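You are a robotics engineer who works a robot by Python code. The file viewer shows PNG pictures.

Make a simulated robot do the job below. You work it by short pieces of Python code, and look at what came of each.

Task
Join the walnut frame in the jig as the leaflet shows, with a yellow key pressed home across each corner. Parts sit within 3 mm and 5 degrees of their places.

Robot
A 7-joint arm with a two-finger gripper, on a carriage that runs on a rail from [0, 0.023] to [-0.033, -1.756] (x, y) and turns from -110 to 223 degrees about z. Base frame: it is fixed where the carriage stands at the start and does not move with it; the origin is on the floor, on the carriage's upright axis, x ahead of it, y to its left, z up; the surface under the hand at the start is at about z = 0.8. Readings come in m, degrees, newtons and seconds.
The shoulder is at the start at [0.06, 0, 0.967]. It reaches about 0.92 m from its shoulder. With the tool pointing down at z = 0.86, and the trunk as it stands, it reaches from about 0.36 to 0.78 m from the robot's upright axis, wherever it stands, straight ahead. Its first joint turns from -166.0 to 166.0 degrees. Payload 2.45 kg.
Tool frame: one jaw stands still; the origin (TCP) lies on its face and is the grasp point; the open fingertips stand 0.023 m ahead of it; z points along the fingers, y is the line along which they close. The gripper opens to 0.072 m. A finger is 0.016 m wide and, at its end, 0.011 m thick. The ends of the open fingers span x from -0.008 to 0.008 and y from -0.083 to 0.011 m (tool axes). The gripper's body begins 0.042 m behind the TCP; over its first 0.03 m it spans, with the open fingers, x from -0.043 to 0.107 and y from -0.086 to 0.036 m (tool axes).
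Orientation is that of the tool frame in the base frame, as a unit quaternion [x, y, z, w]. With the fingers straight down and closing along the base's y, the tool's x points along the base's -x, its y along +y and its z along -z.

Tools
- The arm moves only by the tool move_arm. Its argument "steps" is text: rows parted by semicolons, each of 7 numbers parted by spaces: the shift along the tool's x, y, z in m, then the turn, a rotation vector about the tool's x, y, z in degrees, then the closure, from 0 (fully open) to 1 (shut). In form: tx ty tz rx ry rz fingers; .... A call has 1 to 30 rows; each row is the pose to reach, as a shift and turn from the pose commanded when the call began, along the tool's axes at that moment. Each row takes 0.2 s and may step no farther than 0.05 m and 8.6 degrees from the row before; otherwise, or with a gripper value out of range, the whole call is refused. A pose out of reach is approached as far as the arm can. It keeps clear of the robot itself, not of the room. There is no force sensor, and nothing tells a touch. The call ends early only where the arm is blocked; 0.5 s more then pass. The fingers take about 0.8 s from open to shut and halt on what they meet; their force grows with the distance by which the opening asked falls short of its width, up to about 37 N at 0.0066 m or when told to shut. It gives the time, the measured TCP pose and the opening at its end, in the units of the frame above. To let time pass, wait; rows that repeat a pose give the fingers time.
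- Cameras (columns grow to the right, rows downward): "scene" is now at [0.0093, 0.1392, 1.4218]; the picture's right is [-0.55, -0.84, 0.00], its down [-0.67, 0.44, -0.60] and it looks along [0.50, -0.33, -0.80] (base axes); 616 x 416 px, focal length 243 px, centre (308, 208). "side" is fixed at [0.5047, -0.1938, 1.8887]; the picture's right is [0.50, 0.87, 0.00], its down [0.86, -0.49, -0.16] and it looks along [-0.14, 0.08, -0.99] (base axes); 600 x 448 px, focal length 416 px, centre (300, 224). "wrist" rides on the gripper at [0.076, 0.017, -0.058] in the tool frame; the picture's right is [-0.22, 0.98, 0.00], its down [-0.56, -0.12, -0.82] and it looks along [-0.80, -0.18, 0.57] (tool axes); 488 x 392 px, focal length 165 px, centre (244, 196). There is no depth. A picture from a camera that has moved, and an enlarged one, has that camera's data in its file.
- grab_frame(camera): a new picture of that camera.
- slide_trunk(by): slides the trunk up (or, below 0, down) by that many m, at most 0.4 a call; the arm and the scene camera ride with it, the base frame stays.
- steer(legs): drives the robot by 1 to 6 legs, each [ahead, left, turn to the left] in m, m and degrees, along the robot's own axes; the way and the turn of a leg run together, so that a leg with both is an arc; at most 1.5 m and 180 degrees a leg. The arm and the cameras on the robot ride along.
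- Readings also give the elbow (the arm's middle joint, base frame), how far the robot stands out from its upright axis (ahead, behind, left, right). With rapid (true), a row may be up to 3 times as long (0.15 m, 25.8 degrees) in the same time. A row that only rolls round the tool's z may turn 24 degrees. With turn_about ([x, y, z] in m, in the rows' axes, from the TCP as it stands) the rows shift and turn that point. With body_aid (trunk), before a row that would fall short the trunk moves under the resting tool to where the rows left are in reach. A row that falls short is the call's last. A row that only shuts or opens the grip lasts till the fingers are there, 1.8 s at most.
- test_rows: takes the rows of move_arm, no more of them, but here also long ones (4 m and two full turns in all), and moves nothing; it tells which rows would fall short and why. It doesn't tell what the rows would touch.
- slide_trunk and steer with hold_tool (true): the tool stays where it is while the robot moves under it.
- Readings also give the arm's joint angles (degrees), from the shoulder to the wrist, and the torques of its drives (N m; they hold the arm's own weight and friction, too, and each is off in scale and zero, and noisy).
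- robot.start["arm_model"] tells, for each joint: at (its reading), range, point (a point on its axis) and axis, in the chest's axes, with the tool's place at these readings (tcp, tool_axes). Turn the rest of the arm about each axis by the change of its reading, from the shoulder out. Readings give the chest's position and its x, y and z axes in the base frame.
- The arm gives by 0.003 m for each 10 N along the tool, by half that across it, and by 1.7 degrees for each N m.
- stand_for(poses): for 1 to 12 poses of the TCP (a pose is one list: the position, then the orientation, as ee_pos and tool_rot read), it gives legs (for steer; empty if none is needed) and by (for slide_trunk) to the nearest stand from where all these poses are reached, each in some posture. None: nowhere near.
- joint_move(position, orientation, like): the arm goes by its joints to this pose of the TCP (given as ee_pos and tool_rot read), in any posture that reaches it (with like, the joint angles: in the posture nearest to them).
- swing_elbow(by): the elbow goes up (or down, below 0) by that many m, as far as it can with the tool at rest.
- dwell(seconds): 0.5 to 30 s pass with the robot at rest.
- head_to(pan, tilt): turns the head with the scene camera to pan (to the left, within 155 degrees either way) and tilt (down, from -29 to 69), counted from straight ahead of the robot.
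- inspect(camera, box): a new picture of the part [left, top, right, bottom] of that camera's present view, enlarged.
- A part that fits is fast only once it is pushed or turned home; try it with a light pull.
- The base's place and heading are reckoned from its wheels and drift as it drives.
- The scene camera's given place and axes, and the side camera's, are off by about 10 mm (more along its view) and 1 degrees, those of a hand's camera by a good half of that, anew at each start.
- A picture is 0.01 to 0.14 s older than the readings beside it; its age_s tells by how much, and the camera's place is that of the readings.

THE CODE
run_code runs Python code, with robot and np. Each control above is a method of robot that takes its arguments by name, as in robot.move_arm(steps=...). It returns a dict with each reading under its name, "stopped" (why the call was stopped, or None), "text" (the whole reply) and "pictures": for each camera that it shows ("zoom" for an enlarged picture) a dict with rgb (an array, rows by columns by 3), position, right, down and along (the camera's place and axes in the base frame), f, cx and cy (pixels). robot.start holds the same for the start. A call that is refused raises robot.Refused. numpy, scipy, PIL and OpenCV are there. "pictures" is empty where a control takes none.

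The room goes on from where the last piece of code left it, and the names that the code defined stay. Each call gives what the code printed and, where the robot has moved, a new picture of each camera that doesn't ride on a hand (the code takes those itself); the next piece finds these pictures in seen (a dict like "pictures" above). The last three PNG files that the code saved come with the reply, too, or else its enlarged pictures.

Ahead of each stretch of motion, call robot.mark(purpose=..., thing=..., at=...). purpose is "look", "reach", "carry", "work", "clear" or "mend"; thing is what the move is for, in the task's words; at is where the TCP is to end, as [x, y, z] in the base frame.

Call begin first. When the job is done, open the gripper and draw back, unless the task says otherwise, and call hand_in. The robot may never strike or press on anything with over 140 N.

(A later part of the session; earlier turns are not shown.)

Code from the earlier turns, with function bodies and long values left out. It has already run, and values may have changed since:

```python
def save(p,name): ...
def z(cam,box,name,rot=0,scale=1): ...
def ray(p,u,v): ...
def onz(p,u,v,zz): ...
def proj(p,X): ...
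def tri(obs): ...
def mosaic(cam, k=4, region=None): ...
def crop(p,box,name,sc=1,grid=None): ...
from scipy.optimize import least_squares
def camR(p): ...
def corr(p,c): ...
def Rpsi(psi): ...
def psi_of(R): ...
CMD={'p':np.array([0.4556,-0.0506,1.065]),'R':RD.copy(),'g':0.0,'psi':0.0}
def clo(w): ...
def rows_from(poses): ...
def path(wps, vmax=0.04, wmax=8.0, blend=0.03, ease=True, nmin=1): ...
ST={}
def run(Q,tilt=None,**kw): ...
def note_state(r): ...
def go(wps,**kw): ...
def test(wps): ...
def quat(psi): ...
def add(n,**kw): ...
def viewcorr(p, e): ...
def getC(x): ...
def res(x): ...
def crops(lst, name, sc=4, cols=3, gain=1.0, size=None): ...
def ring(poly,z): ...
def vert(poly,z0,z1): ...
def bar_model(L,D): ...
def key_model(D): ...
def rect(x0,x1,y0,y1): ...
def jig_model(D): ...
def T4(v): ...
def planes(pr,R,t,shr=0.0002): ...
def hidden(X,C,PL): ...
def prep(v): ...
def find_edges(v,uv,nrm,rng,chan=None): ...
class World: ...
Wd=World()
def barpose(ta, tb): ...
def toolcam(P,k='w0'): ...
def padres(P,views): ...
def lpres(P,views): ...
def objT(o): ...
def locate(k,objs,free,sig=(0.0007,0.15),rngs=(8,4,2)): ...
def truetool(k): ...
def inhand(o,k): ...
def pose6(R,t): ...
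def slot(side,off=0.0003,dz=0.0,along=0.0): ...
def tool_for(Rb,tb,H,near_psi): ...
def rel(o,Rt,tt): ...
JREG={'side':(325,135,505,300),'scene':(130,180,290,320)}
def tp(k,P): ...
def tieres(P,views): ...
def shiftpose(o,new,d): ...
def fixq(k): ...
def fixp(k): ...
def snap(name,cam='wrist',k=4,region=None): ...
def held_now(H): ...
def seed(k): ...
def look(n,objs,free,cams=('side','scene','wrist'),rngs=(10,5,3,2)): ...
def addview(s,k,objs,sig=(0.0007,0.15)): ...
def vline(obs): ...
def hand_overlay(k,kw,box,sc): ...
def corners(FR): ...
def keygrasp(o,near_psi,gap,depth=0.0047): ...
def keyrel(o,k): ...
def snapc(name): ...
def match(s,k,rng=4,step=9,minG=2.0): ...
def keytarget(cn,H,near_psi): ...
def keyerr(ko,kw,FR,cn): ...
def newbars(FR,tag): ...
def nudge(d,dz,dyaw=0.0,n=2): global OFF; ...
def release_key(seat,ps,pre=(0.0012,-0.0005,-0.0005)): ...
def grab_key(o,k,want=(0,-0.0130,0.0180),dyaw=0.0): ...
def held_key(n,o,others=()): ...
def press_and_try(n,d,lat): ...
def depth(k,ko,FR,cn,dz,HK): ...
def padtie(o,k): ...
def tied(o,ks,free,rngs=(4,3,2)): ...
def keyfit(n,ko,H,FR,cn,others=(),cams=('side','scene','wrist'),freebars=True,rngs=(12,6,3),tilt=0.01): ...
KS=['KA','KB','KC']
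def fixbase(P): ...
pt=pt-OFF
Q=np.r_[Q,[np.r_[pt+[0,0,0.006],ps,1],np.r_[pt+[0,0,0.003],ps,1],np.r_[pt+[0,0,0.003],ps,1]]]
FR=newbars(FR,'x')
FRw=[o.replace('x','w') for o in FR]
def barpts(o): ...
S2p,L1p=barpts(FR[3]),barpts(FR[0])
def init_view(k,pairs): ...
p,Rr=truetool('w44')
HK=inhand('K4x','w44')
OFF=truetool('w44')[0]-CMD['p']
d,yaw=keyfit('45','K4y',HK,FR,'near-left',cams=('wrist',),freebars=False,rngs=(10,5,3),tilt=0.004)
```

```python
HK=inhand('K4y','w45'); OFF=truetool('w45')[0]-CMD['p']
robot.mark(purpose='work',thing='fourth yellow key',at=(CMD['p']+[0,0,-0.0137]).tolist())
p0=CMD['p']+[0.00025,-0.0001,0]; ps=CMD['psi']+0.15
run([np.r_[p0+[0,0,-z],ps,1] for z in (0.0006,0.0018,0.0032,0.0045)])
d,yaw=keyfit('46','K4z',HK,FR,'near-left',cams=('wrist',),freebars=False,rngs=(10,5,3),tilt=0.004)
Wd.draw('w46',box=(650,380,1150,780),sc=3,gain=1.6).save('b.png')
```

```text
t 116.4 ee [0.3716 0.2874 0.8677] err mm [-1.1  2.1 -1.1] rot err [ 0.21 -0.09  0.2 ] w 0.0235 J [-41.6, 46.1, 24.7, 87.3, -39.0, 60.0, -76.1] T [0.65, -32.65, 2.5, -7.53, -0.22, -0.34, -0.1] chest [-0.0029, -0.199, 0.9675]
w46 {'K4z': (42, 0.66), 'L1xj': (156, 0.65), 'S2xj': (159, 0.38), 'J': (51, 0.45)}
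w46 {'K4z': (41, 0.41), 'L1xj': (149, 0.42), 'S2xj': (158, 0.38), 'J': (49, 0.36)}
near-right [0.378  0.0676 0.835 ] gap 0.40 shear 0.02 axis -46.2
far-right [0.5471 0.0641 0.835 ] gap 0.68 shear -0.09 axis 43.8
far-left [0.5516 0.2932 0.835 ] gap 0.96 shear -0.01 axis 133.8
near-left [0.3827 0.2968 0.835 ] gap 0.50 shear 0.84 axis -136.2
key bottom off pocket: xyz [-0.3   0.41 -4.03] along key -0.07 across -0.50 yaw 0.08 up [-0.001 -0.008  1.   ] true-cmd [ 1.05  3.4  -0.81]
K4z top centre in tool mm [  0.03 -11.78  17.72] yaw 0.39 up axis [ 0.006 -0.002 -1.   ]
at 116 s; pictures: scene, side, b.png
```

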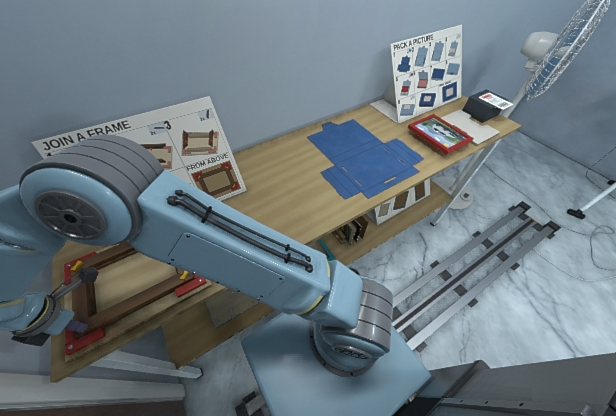

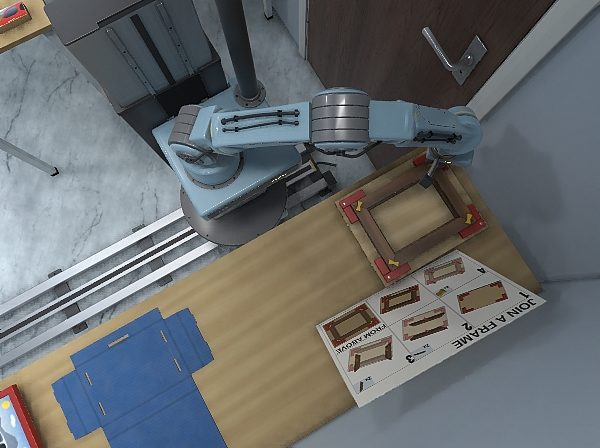

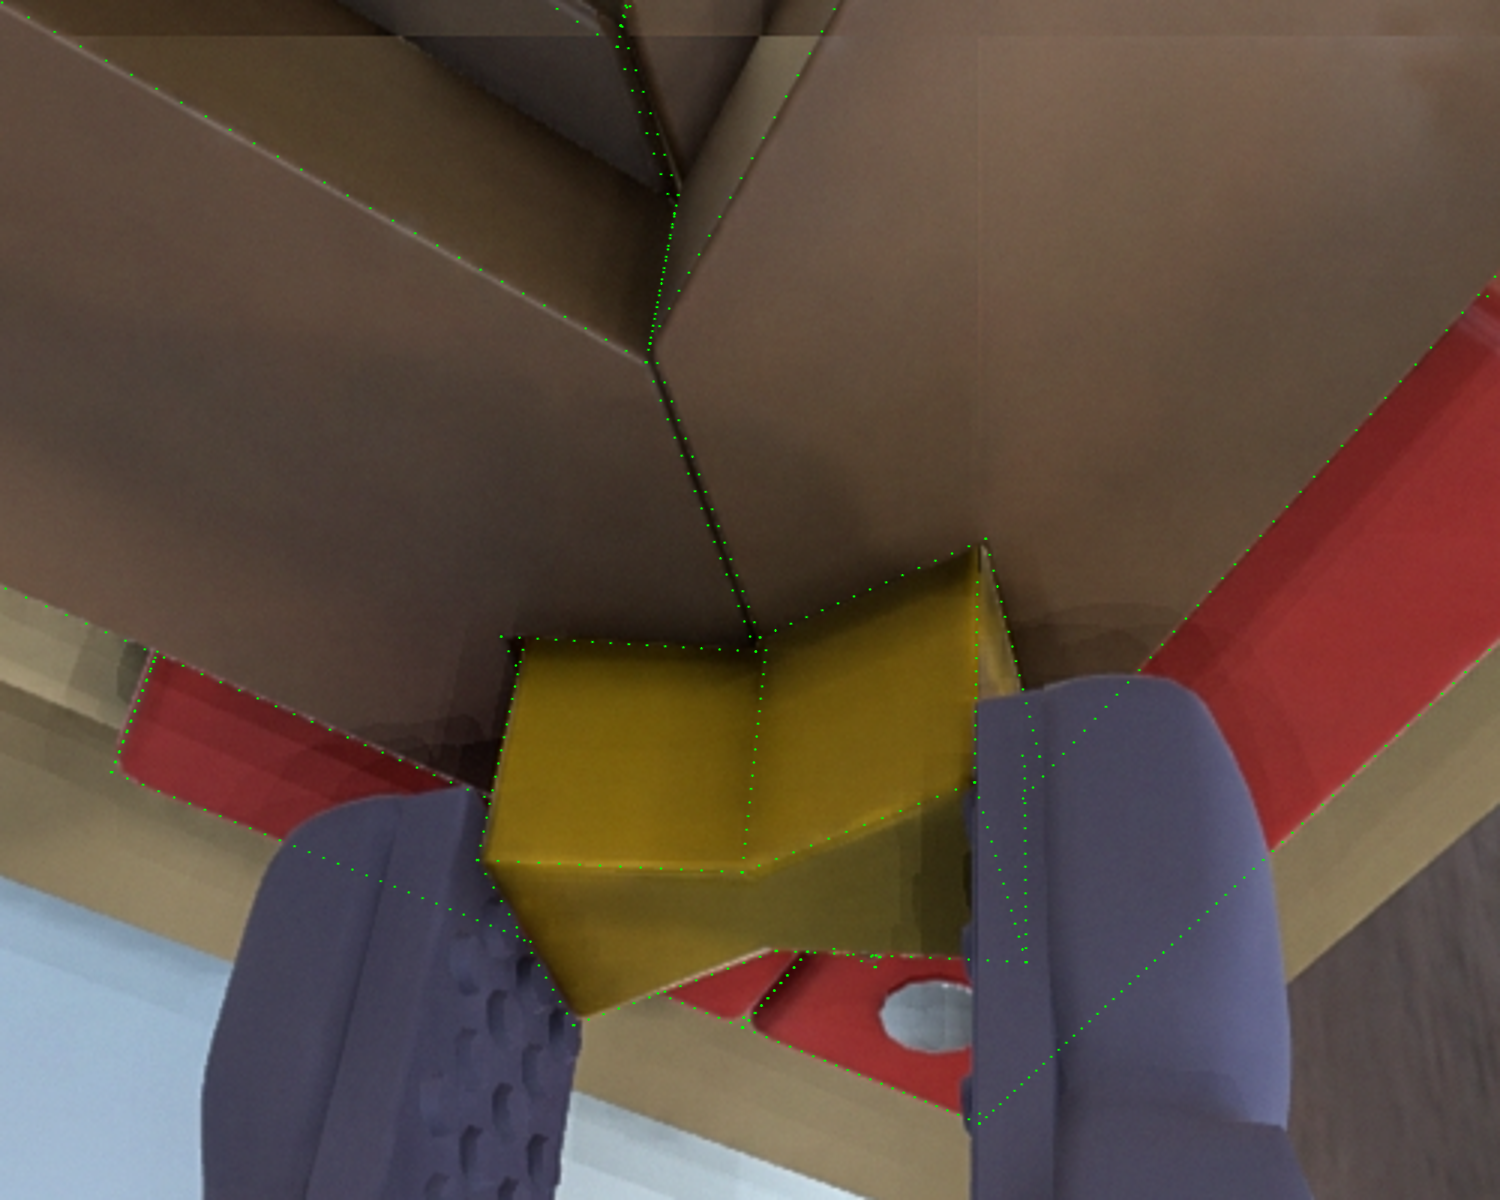

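```python
HK=inhand('K4z','w46'); OFF=truetool('w46')[0]-CMD['p']
seat=press_and_try('47',d,(0.0003,-0.0004))
depth('w47a','K4p',FR,'near-left',0,HK)
depth('w47b','K4q',FR,'near-left',0.0007,HK)
Wd.draw('w47b',box=(650,380,1150,780),sc=3,gain=1.6).save('b.png')
```

```text
t 117.8 ee [0.3724 0.2873 0.8591] err mm [-0.6  2.4  7.1] rot err [ 0.27 -0.24  0.16] w 0.0235 J [-41.8, 47.0, 24.5, 87.6, -39.1, 58.6, -75.2] T [0.19, -20.88, 0.87, -3.31, -0.34, -0.6, -0.14] chest [-0.0024, -0.1986, 0.9683]
t 118.8 ee [0.3708 0.2874 0.8611] err mm [-2.2  2.5 -1.2] rot err [0.04 0.11 0.2 ] w 0.0235 J [-41.6, 46.9, 24.7, 87.4, -38.9, 59.5, -76.0] T [1.43, -33.15, 2.55, -7.58, -0.05, 0.05, -0.12] chest [-0.0021, -0.1989, 0.9679]
w47a {'K4p': (33, 0.44), 'L1xj': (150, 0.92), 'S2xj': (163, 0.98), 'J': (47, 0.42)}
key bottom under frame top mm 14.682389387658645
K4p top centre in tool mm [ -1.05 -12.47  18.75] yaw -0.51 up axis [ 0.001 -0.006 -1.   ]
w47b {'K4q': (36, 0.26), 'L1xj': (151, 0.51), 'S2xj': (95, 1.13), 'J': (52, 0.36)}
key bottom under frame top mm 11.577690990040246
K4q top centre in tool mm [ -0.39 -12.    18.1 ] yaw 0.46 up axis [ 0.004  0.002 -1.   ]
at 119 s; pictures: scene, side, a.png, b.png
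```

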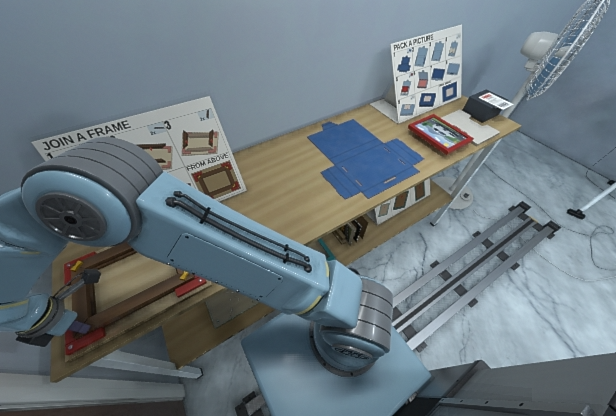

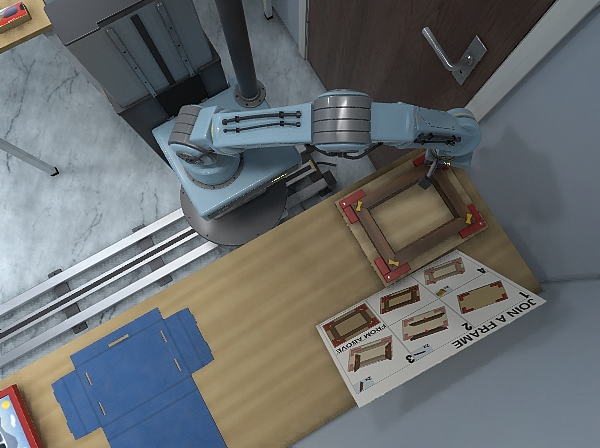

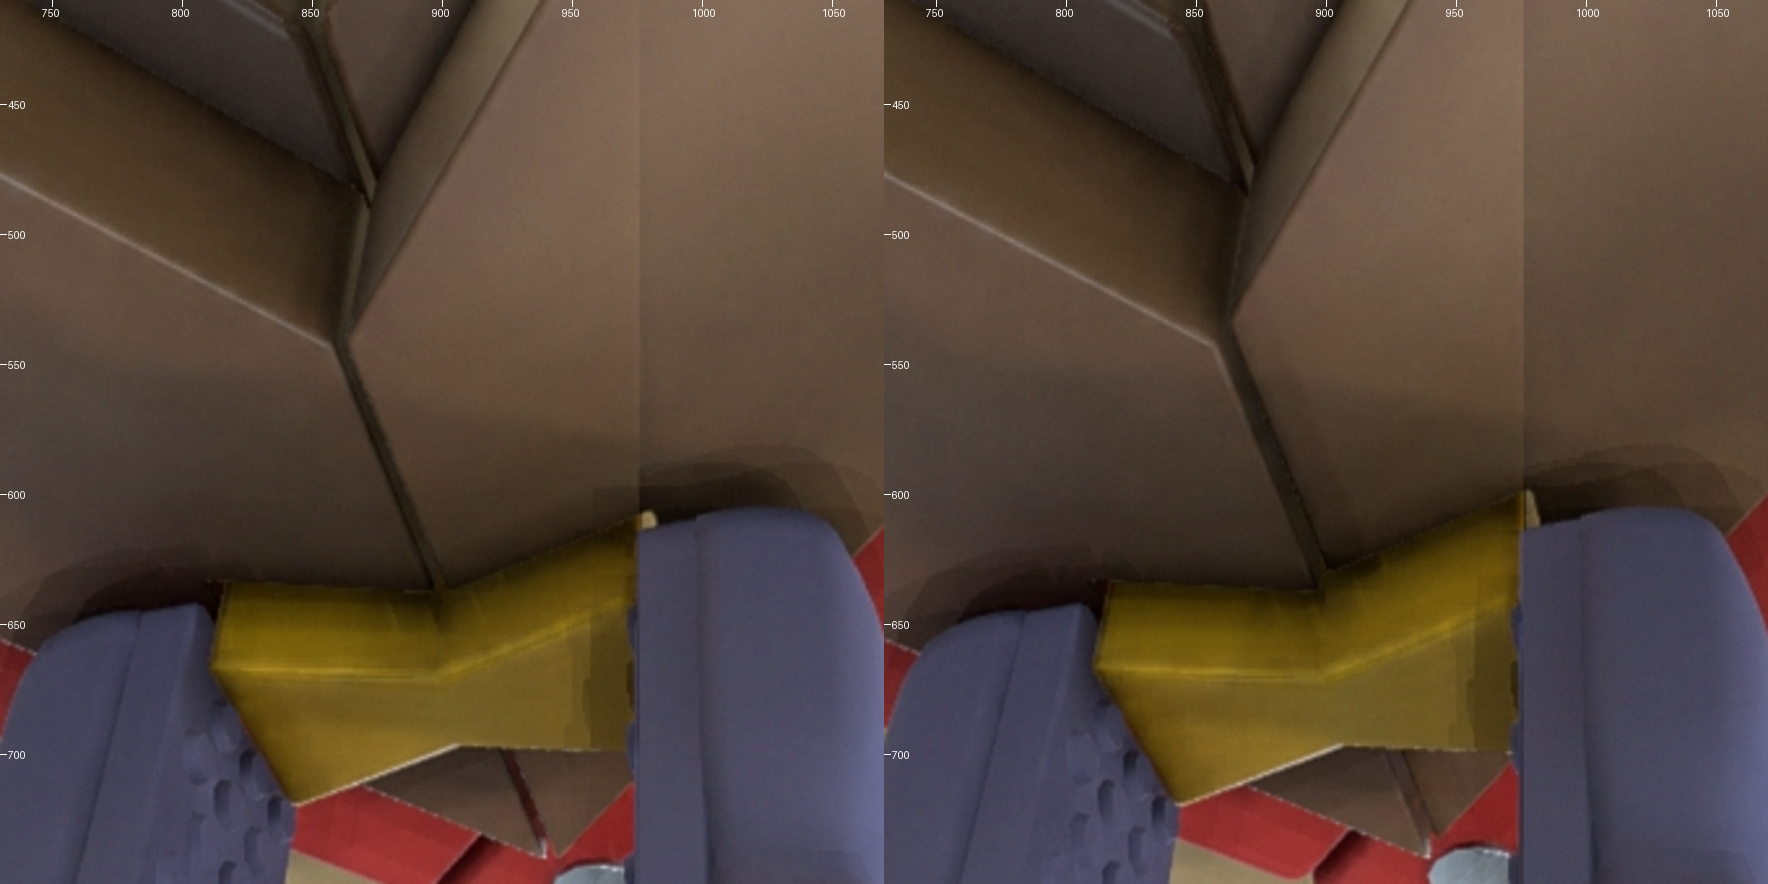

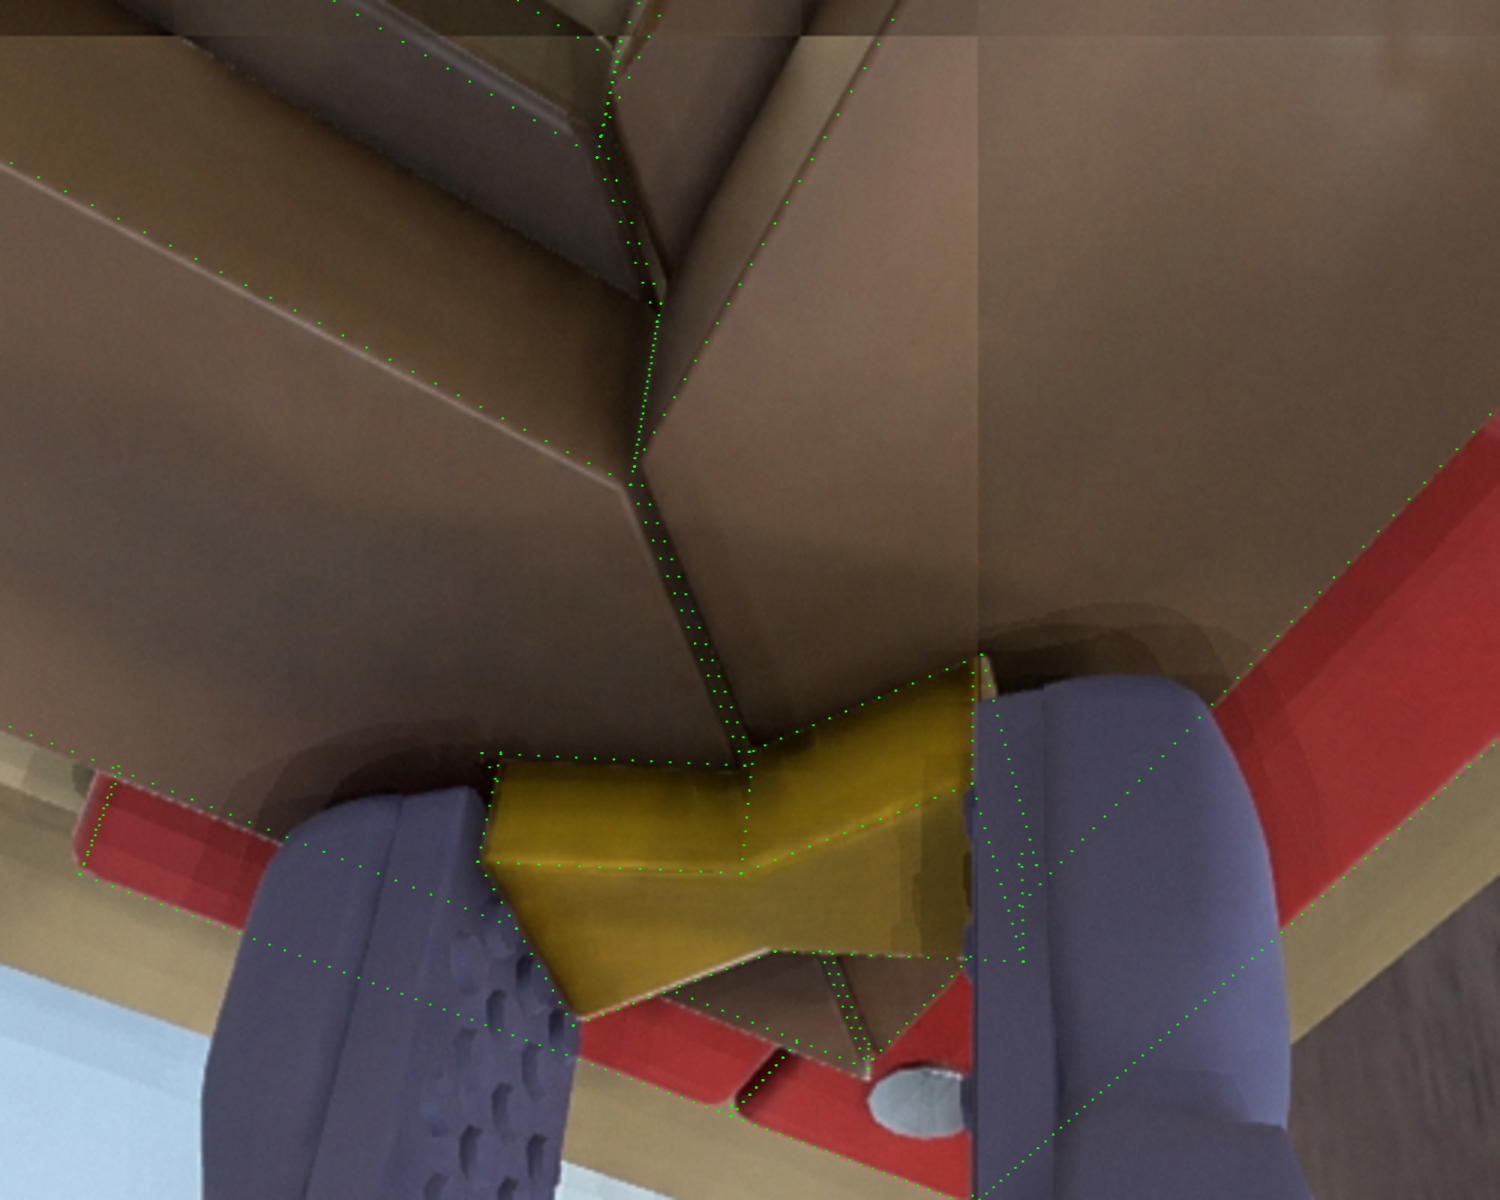

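```python
import inspect as _i
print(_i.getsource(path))
ps=CMD['psi']; ty=Rpsi(ps)[:,1]; c=clo(0.034)
p=seat+[0,0,-0.0008]
END=np.array([0.285,0.225,0.97])
_keep=dict(CMD)
CMD.update(p=p+ty*0.002+[0,0,0.014],g=c)
try:
    tail=path([np.r_[p+ty*0.002+[0,0,0.05],ps,0.2],np.r_[END,ps,0]])
finally:
    CMD.update(_keep)
print(np.round(tail,4))
Q=[np.r_[p,ps,c],np.r_[p+ty*0.0015+[0,0,0.003],ps,c],np.r_[p+ty*0.002+[0,0,0.014],ps,c]]+list(tail)
print(robot.test_rows(steps=rows_from([(a[:3],Rpsi(a[3]),a[4]) for a in Q]))['text'])
```

```text
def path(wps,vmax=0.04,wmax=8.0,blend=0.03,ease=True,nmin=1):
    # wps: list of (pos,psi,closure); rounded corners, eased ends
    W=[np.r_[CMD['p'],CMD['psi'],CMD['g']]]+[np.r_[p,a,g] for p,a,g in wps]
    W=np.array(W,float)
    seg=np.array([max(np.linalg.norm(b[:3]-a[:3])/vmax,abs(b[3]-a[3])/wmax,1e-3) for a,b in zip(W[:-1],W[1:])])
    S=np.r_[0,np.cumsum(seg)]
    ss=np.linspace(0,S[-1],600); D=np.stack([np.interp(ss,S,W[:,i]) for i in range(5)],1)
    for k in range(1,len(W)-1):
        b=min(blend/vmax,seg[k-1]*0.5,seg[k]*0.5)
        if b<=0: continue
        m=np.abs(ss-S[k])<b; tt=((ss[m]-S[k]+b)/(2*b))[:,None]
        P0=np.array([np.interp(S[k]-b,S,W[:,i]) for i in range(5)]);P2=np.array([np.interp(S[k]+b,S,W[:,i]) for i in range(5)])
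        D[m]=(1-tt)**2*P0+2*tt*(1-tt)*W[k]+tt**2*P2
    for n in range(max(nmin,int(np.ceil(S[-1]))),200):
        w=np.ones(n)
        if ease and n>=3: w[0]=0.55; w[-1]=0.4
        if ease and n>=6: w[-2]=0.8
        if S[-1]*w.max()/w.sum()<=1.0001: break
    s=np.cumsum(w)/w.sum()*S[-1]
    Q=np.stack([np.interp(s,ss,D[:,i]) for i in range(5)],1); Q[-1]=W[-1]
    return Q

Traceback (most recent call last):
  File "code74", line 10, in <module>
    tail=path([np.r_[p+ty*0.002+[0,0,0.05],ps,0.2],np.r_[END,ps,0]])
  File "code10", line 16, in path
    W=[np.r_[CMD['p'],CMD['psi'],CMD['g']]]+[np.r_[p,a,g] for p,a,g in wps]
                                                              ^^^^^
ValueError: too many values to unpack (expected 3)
at 119 s; pictures: none, as the robot has not moved
```

```python
print(CMD)
CMD.update(p=p+ty*0.002+[0,0,0.014],g=c)
try:
    tail=path([(p+ty*0.002+[0,0,0.055],ps,0.3),(END,ps,0)])
finally:
    CMD.update(_keep)
print(np.round(tail,4))
Q=[np.r_[p,ps,c],np.r_[p+ty*0.0015+[0,0,0.003],ps,c],np.r_[p+ty*0.002+[0,0,0.014],ps,c]]+list(tail)
print(robot.test_rows(steps=rows_from([(a[:3],Rpsi(a[3]),a[4]) for a in Q]))['text'])
```

```text
{'p': array([0.373 , 0.2849, 0.8623]), 'R': array([[ 0.6966, -0.7175,  0.    ],
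       [-0.7175, -0.6966,  0.    ],
       [ 0.    ,  0.    , -1.    ]]), 'g': np.float64(1.0), 'psi': np.float64(134.15186173194206)}
[[  0.3716   0.2835   0.8912 134.1519   0.4251]
 [  0.3627   0.2775   0.9184 134.1519   0.2752]
 [  0.3389   0.2615   0.9349 134.1519   0.1869]
 [  0.3144   0.2449   0.9509 134.1519   0.102 ]
 [  0.2948   0.2316   0.9636 134.1519   0.034 ]
 [  0.285    0.225    0.97   134.1519   0.    ]]
every row is in reach
at 119 s; pictures: scene, side
```

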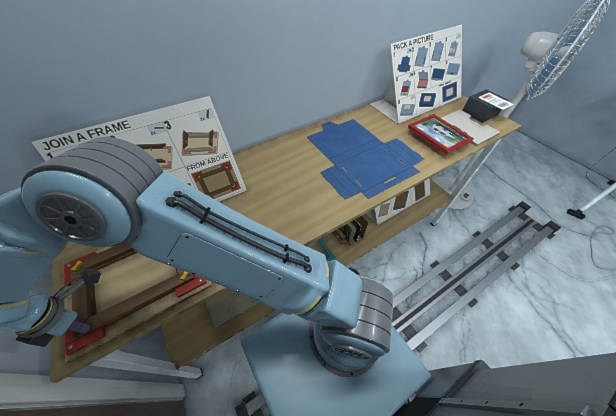

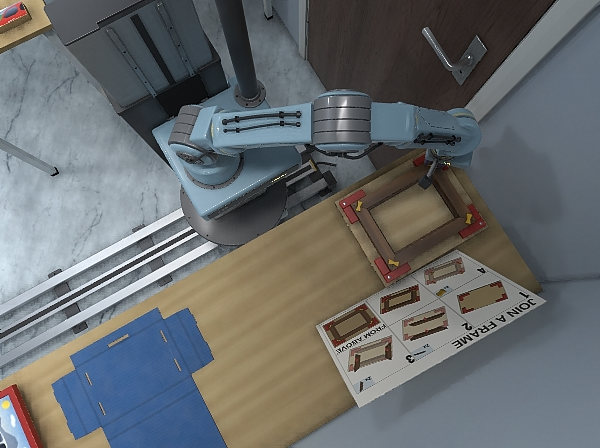

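```python
END=np.array([0.285,0.19,0.97])
run([np.r_[seat+[0,0,z_],ps,1] for z_ in (0.0012,-0.0008,-0.0008)])
robot.mark(purpose='clear',thing='fourth yellow key',at=END.tolist())
_keep=dict(CMD)
CMD.update(p=p+ty*0.002+[0,0,0.014],g=c)
try:
    tail=path([(p+ty*0.002+[0,0,0.055],ps,0.3),(END,ps,0)])
finally:
    CMD.update(_keep)
Q=[np.r_[p,ps,c],np.r_[p+ty*0.0015+[0,0,0.003],ps,c],np.r_[p+ty*0.002+[0,0,0.014],ps,c]]+list(tail)
run(Q)
snap('w48')
from PIL import Image
r=robot.grab_frame(camera='wrist'); Image.fromarray(r['pictures']['wrist']['rgb']).resize((976,784),Image.LANCZOS).save('a.png')
r=robot.inspect(camera='side',box=[325,140,505,300]); Image.fromarray(r['pictures']['zoom']['rgb']).save('b.png')
```

```text
t 119.5 ee [0.3725 0.2867 0.8598] err mm [-0.5  1.8  1.1] rot err [ 0.06 -0.15  0.05] w 0.0235 J [-41.7, 47.0, 24.5, 87.5, -39.1, 59.0, -75.5] T [1.68, -31.74, 1.8, -6.91, -0.36, -0.32, -0.05] chest [-0.0023, -0.1991, 0.9681]
t 122.0 ee [0.2844 0.1922 0.9693] err mm [-0.6  2.2 -0.7] rot err [-0.09 -0.21  0.05] w 0.0716 J [-35.4, 23.3, 31.0, 109.9, -31.4, 59.5, -75.8] T [1.49, -22.74, 1.47, -7.59, -0.15, -0.4, -0.14] chest [-0.0021, -0.1989, 0.968]
at 122 s; pictures: scene, side, a.png, b.png
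```

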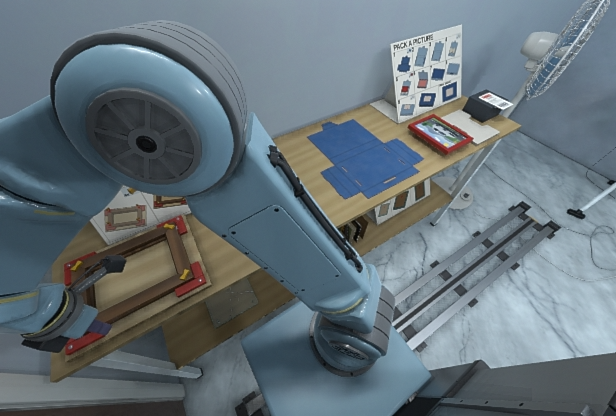

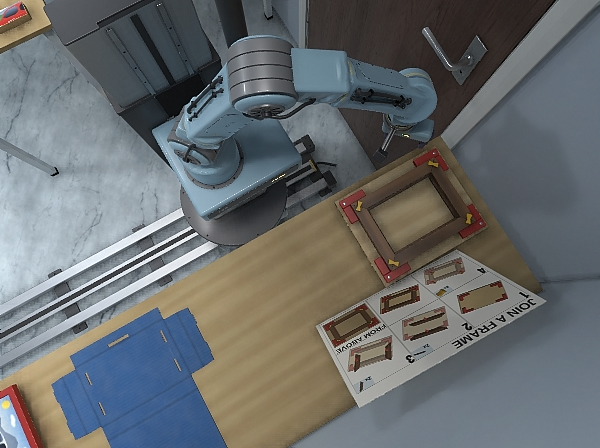

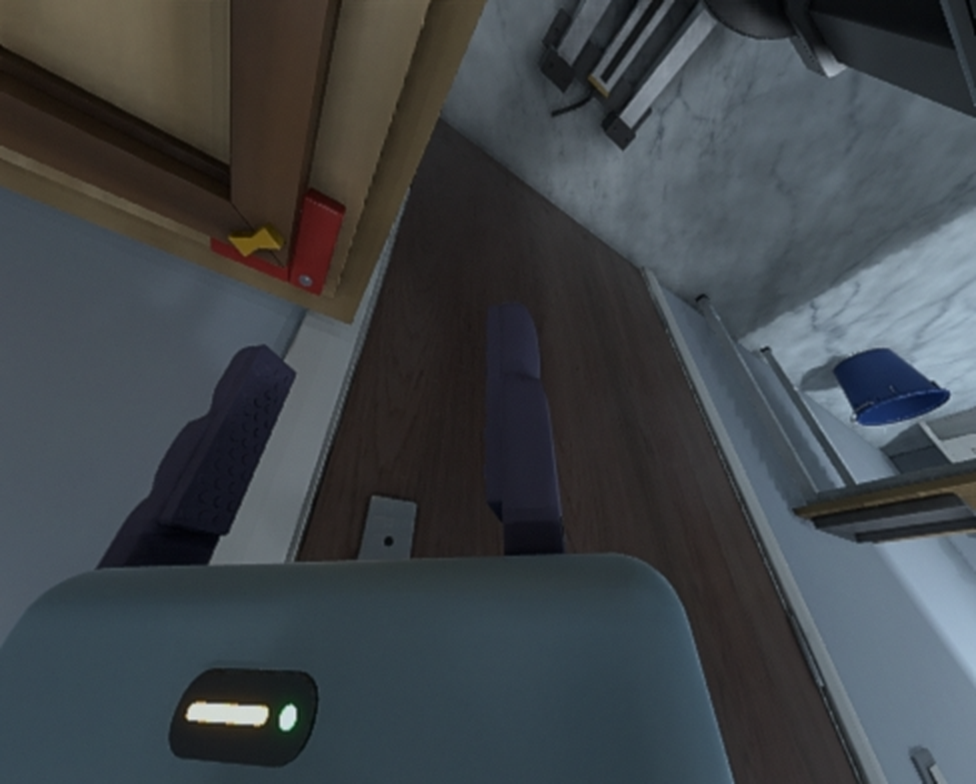

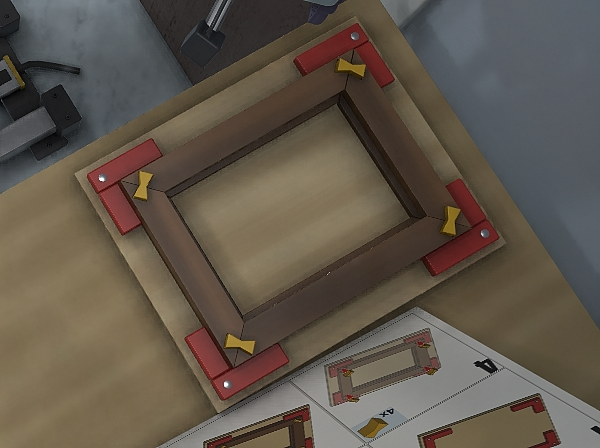

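```python
Wd.par('KD',Wd.P['K4z']+0,[1,1,1,1,0.01,0.01])
print(Wd.P['KD'],[Wd.P[k] for k in KS])
r=robot.inspect(camera='wrist',box=[90,85,190,160]); im=r['pictures']['zoom']['rgb']; Image.fromarray(np.clip(im*1.7,0,255).astype(np.uint8)).resize((im.shape[1]*2,im.shape[0]*2),Image.LANCZOS).save('a.png')
r=robot.inspect(camera='side',box=[310,245,500,410]); im=r['pictures']['zoom']['rgb']; Image.fromarray(im).rotate(180).resize((im.shape[1]*2,im.shape[0]*2),Image.LANCZOS).save('b.png')
r=robot.inspect(camera='scene',box=[55,205,220,330]); im=r['pictures']['zoom']['rgb']; Image.fromarray(im).resize((im.shape[1]*2,im.shape[0]*2),Image.LANCZOS).save('c.png')
```

```text
[ 0.3824  0.2972  0.831  -2.3763 -0.0049  0.0064] [array([ 0.3784,  0.0675,  0.8215,  2.3372, -0.0053,  0.0007]), array([ 0.5519,  0.2931,  0.8217,  2.3367, -0.    , -0.0032]), array([ 0.5472,  0.064 ,  0.8216,  0.7614,  0.0039, -0.0005])]
at 122 s; pictures: a.png, b.png, c.png
```

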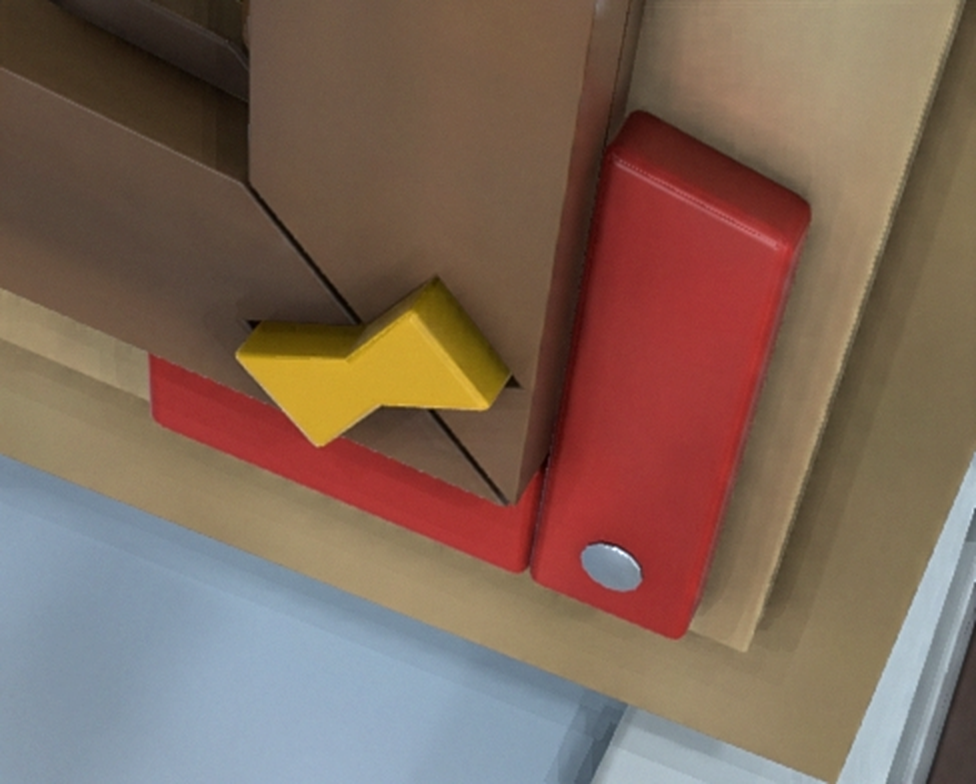

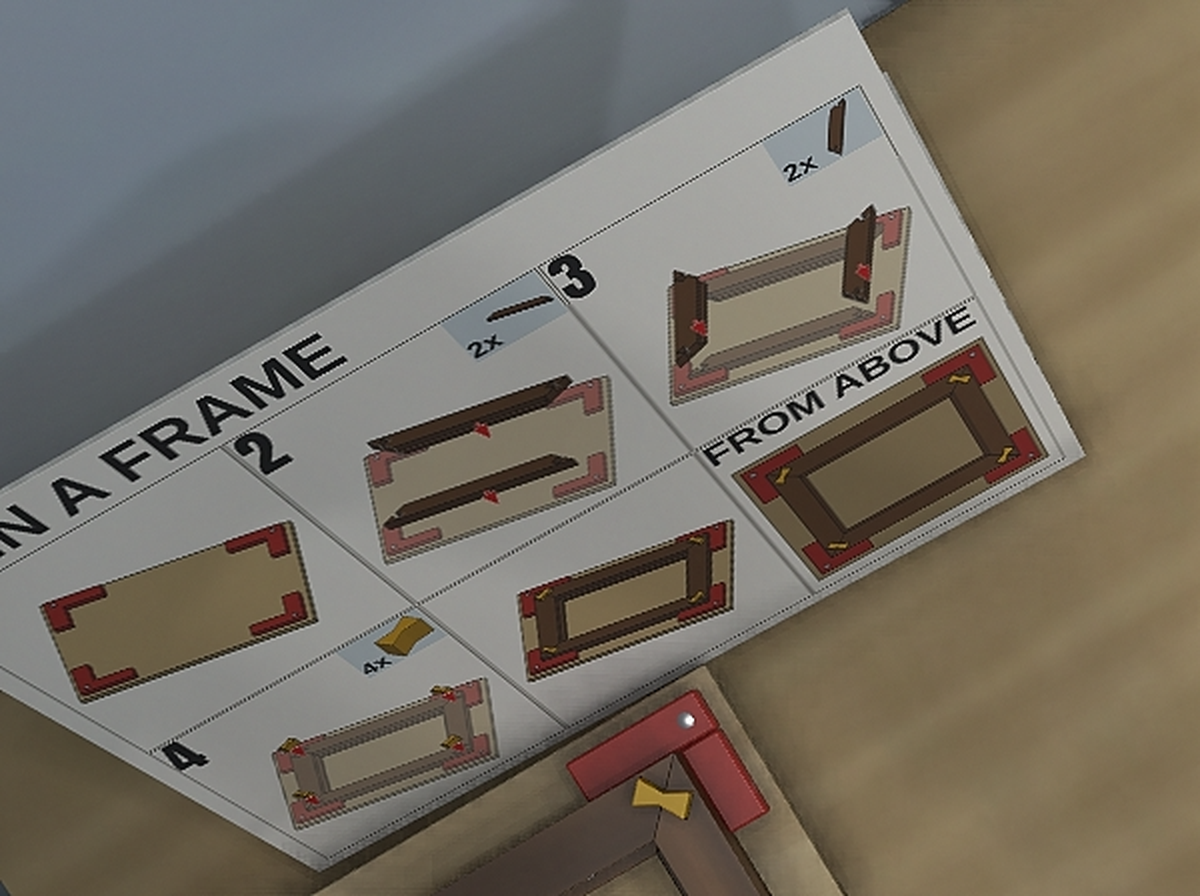

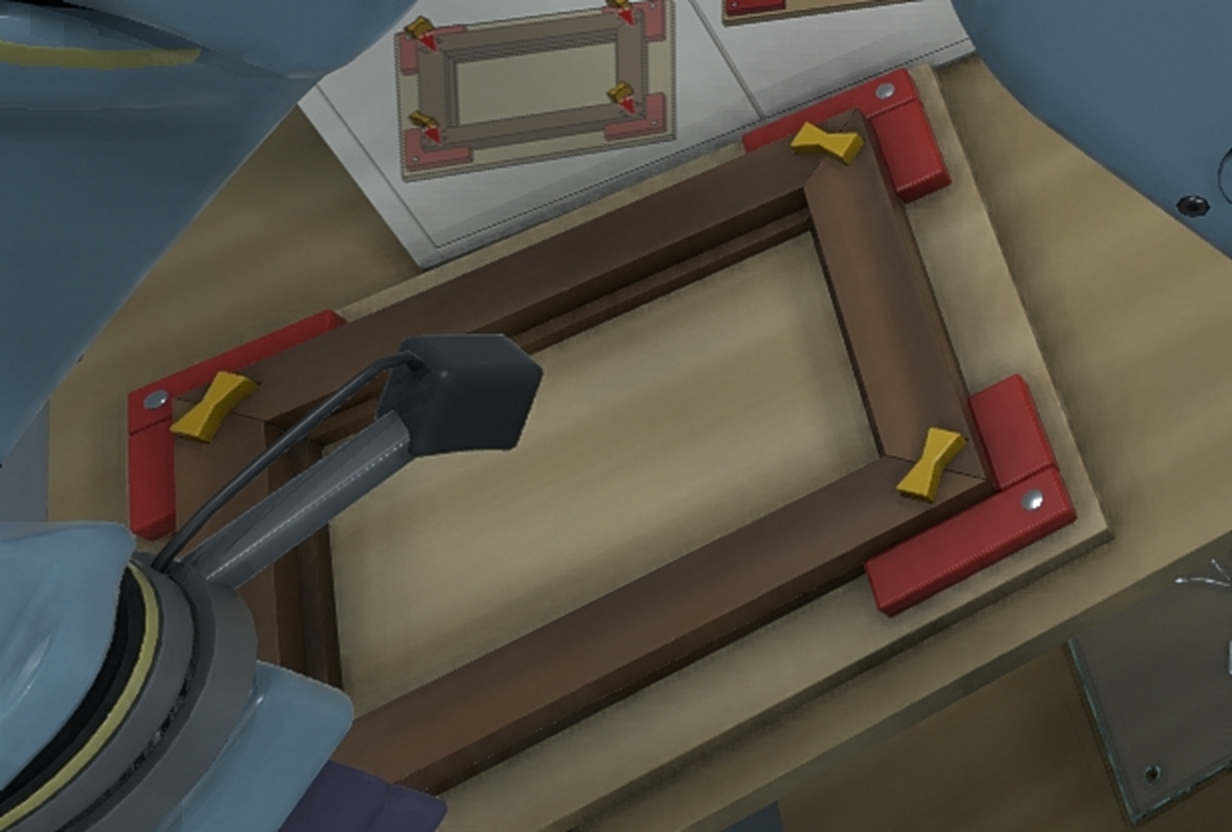

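```python
v=Wd.P['K4z'].copy(); v[2]=0.8217; Wd.par('KD',v,[1,1,1,1,0.01,0.01])
FR2=newbars(FR,'z'); K2=[]
for k in KS+['KD']:
    Wd.par(k+'f',Wd.P[k].copy(),[1,1,1,1,0.01,0.01]); K2.append(k+'f')
ks=look('49',FR2+K2+['J'],FR2+K2,cams=('side','scene','wrist'),rngs=(8,5,3,2))
C=corners(FR2)
for o,s in zip(FR2,('near','far','right','left')): rel(o,*slot(s,0))
for k,cn in zip(K2,('near-right','far-left','far-right','near-left')):
    R,t=Wd.pose(k); c_,m_,n_,_,_=C[cn]; ax=R[:,0]*np.sign(R[:,0]@n_)
    print(cn,'key off pocket mm',np.round((t-c_)*1000,2),'yaw %.2f'%np.degrees(np.arctan2(np.cross(n_,ax)[2],n_@ax)),'up',np.round(R[:,2],3))
Wd.draw('w49',box=(360,340,760,640),sc=3,gain=1.7).save('a.png')
crops([('s49',200,425,60),('s49',410,770,60),('s49',650,170,60),('s49',865,500,60)],'b.png',5,2,1.5)
```

```text
s49 {'L1zj': (158, 0.17), 'L2zj': (156, 0.7), 'S1zj': (146, 0.26), 'S2zj': (157, 0.6), 'KAf': (18, 0.13), 'KBf': (22, 0.21), 'KCf': (18, 0.23), 'KDf': (22, 0.26), 'J': (232, 0.22)}
h49 {'L1zj': (83, 0.2), 'L2zj': (124, 0.4), 'S1zj': (132, 0.22), 'S2zj': (69, 0.74), 'KAf': (22, 0.24), 'KBf': (23, 0.24), 'KCf': (18, 0.21), 'J': (217, 0.22)}
w49 {'L1zj': (145, 0.21), 'S2zj': (127, 0.17), 'KDf': (32, 0.36), 'J': (79, 0.34)}
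near-right [0.3781 0.0676 0.835 ] gap 0.52 shear 0.15 axis -46.2
far-right [0.5472 0.0639 0.835 ] gap 0.26 shear -0.20 axis 43.8
far-left [0.5517 0.2929 0.835 ] gap 0.50 shear -0.70 axis 133.8
near-left [0.3827 0.2966 0.835 ] gap 1.10 shear -0.20 axis -136.2
L1zj off target: along,inward,up mm [ 0.68 -0.49  0.  ] deg [0.   0.   0.11]
L2zj off target: along,inward,up mm [-0.91 -0.3   0.  ] deg [0.   0.   0.11]
S1zj off target: along,inward,up mm [ 0.19 -0.95  0.  ] deg [ 0.    0.   -0.02]
S2zj off target: along,inward,up mm [-0.22  0.05  0.  ] deg [ 0.    0.   -0.02]
near-right key off pocket mm [  0.24  -0.06 -13.61] yaw 0.18 up [-0.005 -0.003  1.   ]
far-left key off pocket mm [  0.     0.13 -13.26] yaw -0.09 up [ 0.002 -0.002  1.   ]
far-right key off pocket mm [  0.05   0.07 -13.38] yaw -0.26 up [ 0.002 -0.003  1.   ]
near-left key off pocket mm [  0.25   0.42 -13.37] yaw 0.28 up [-0.    -0.007  1.   ]
at 122 s; pictures: a.png, b.png
```

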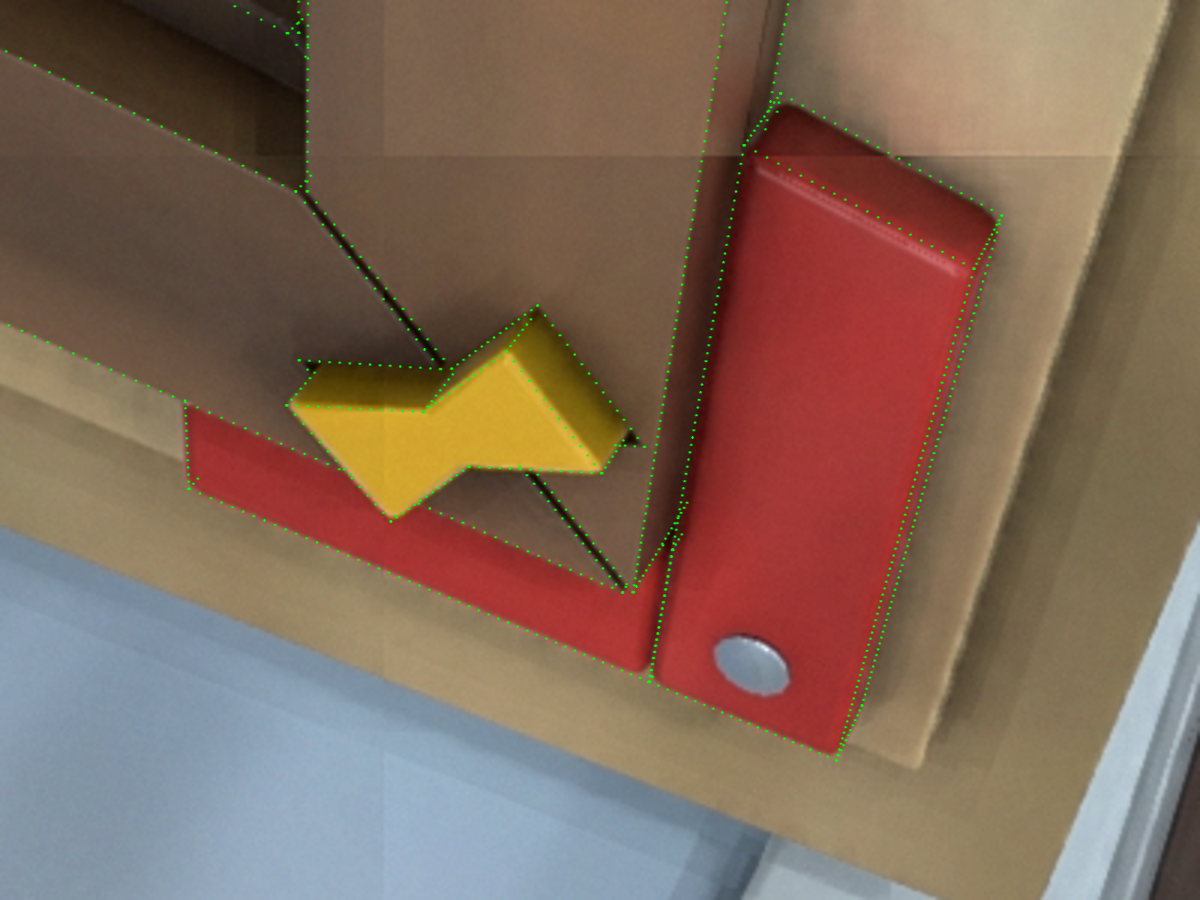

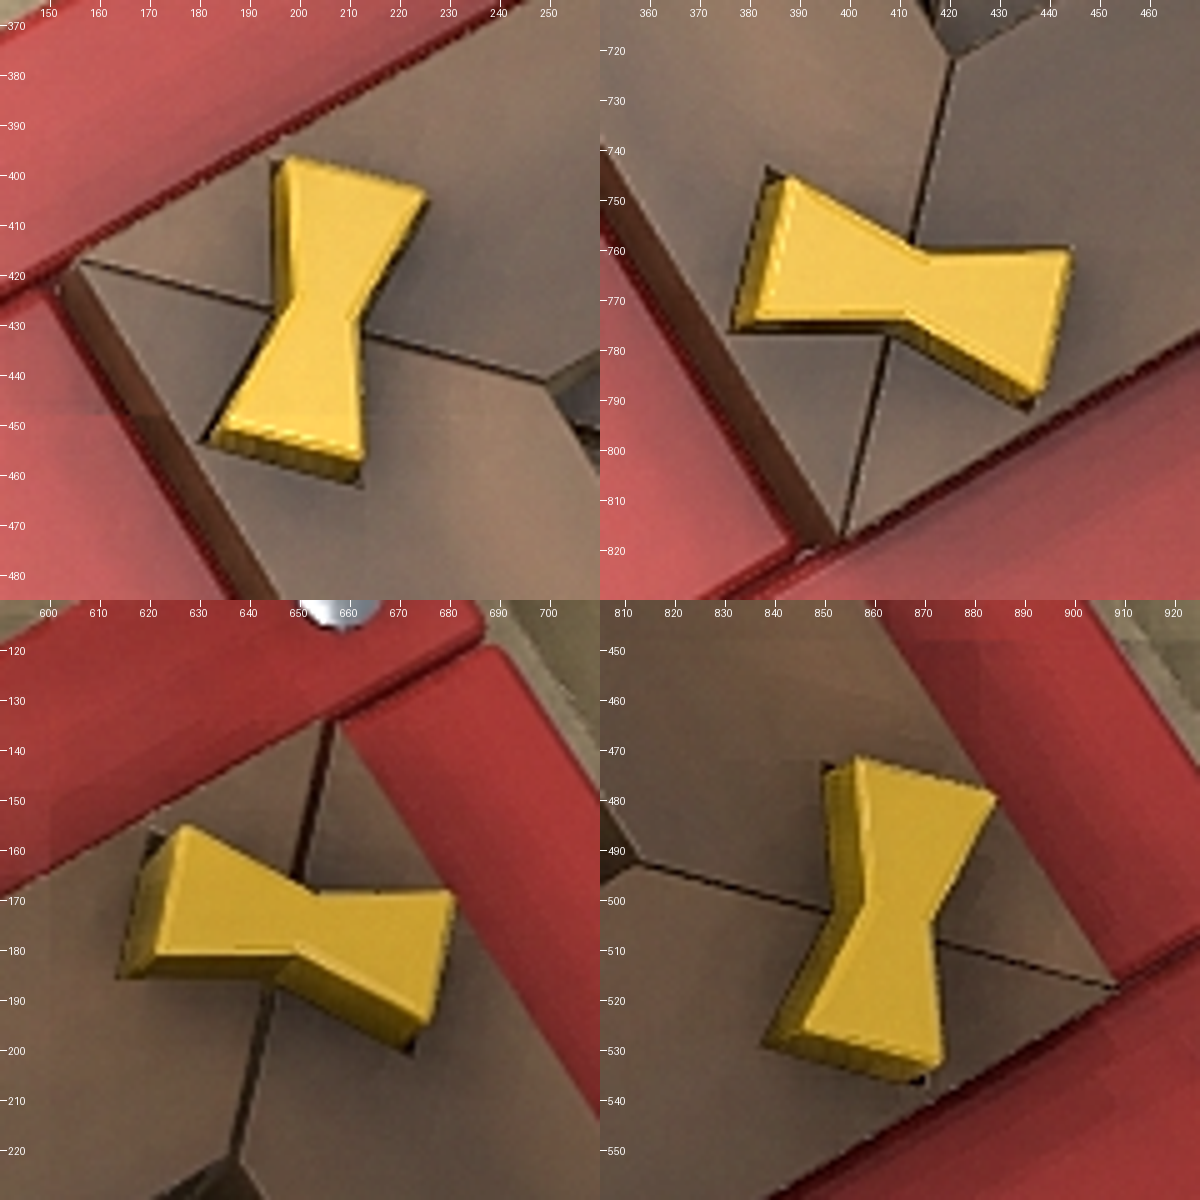

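Request:
hand_in()

```text
Handed in.
```

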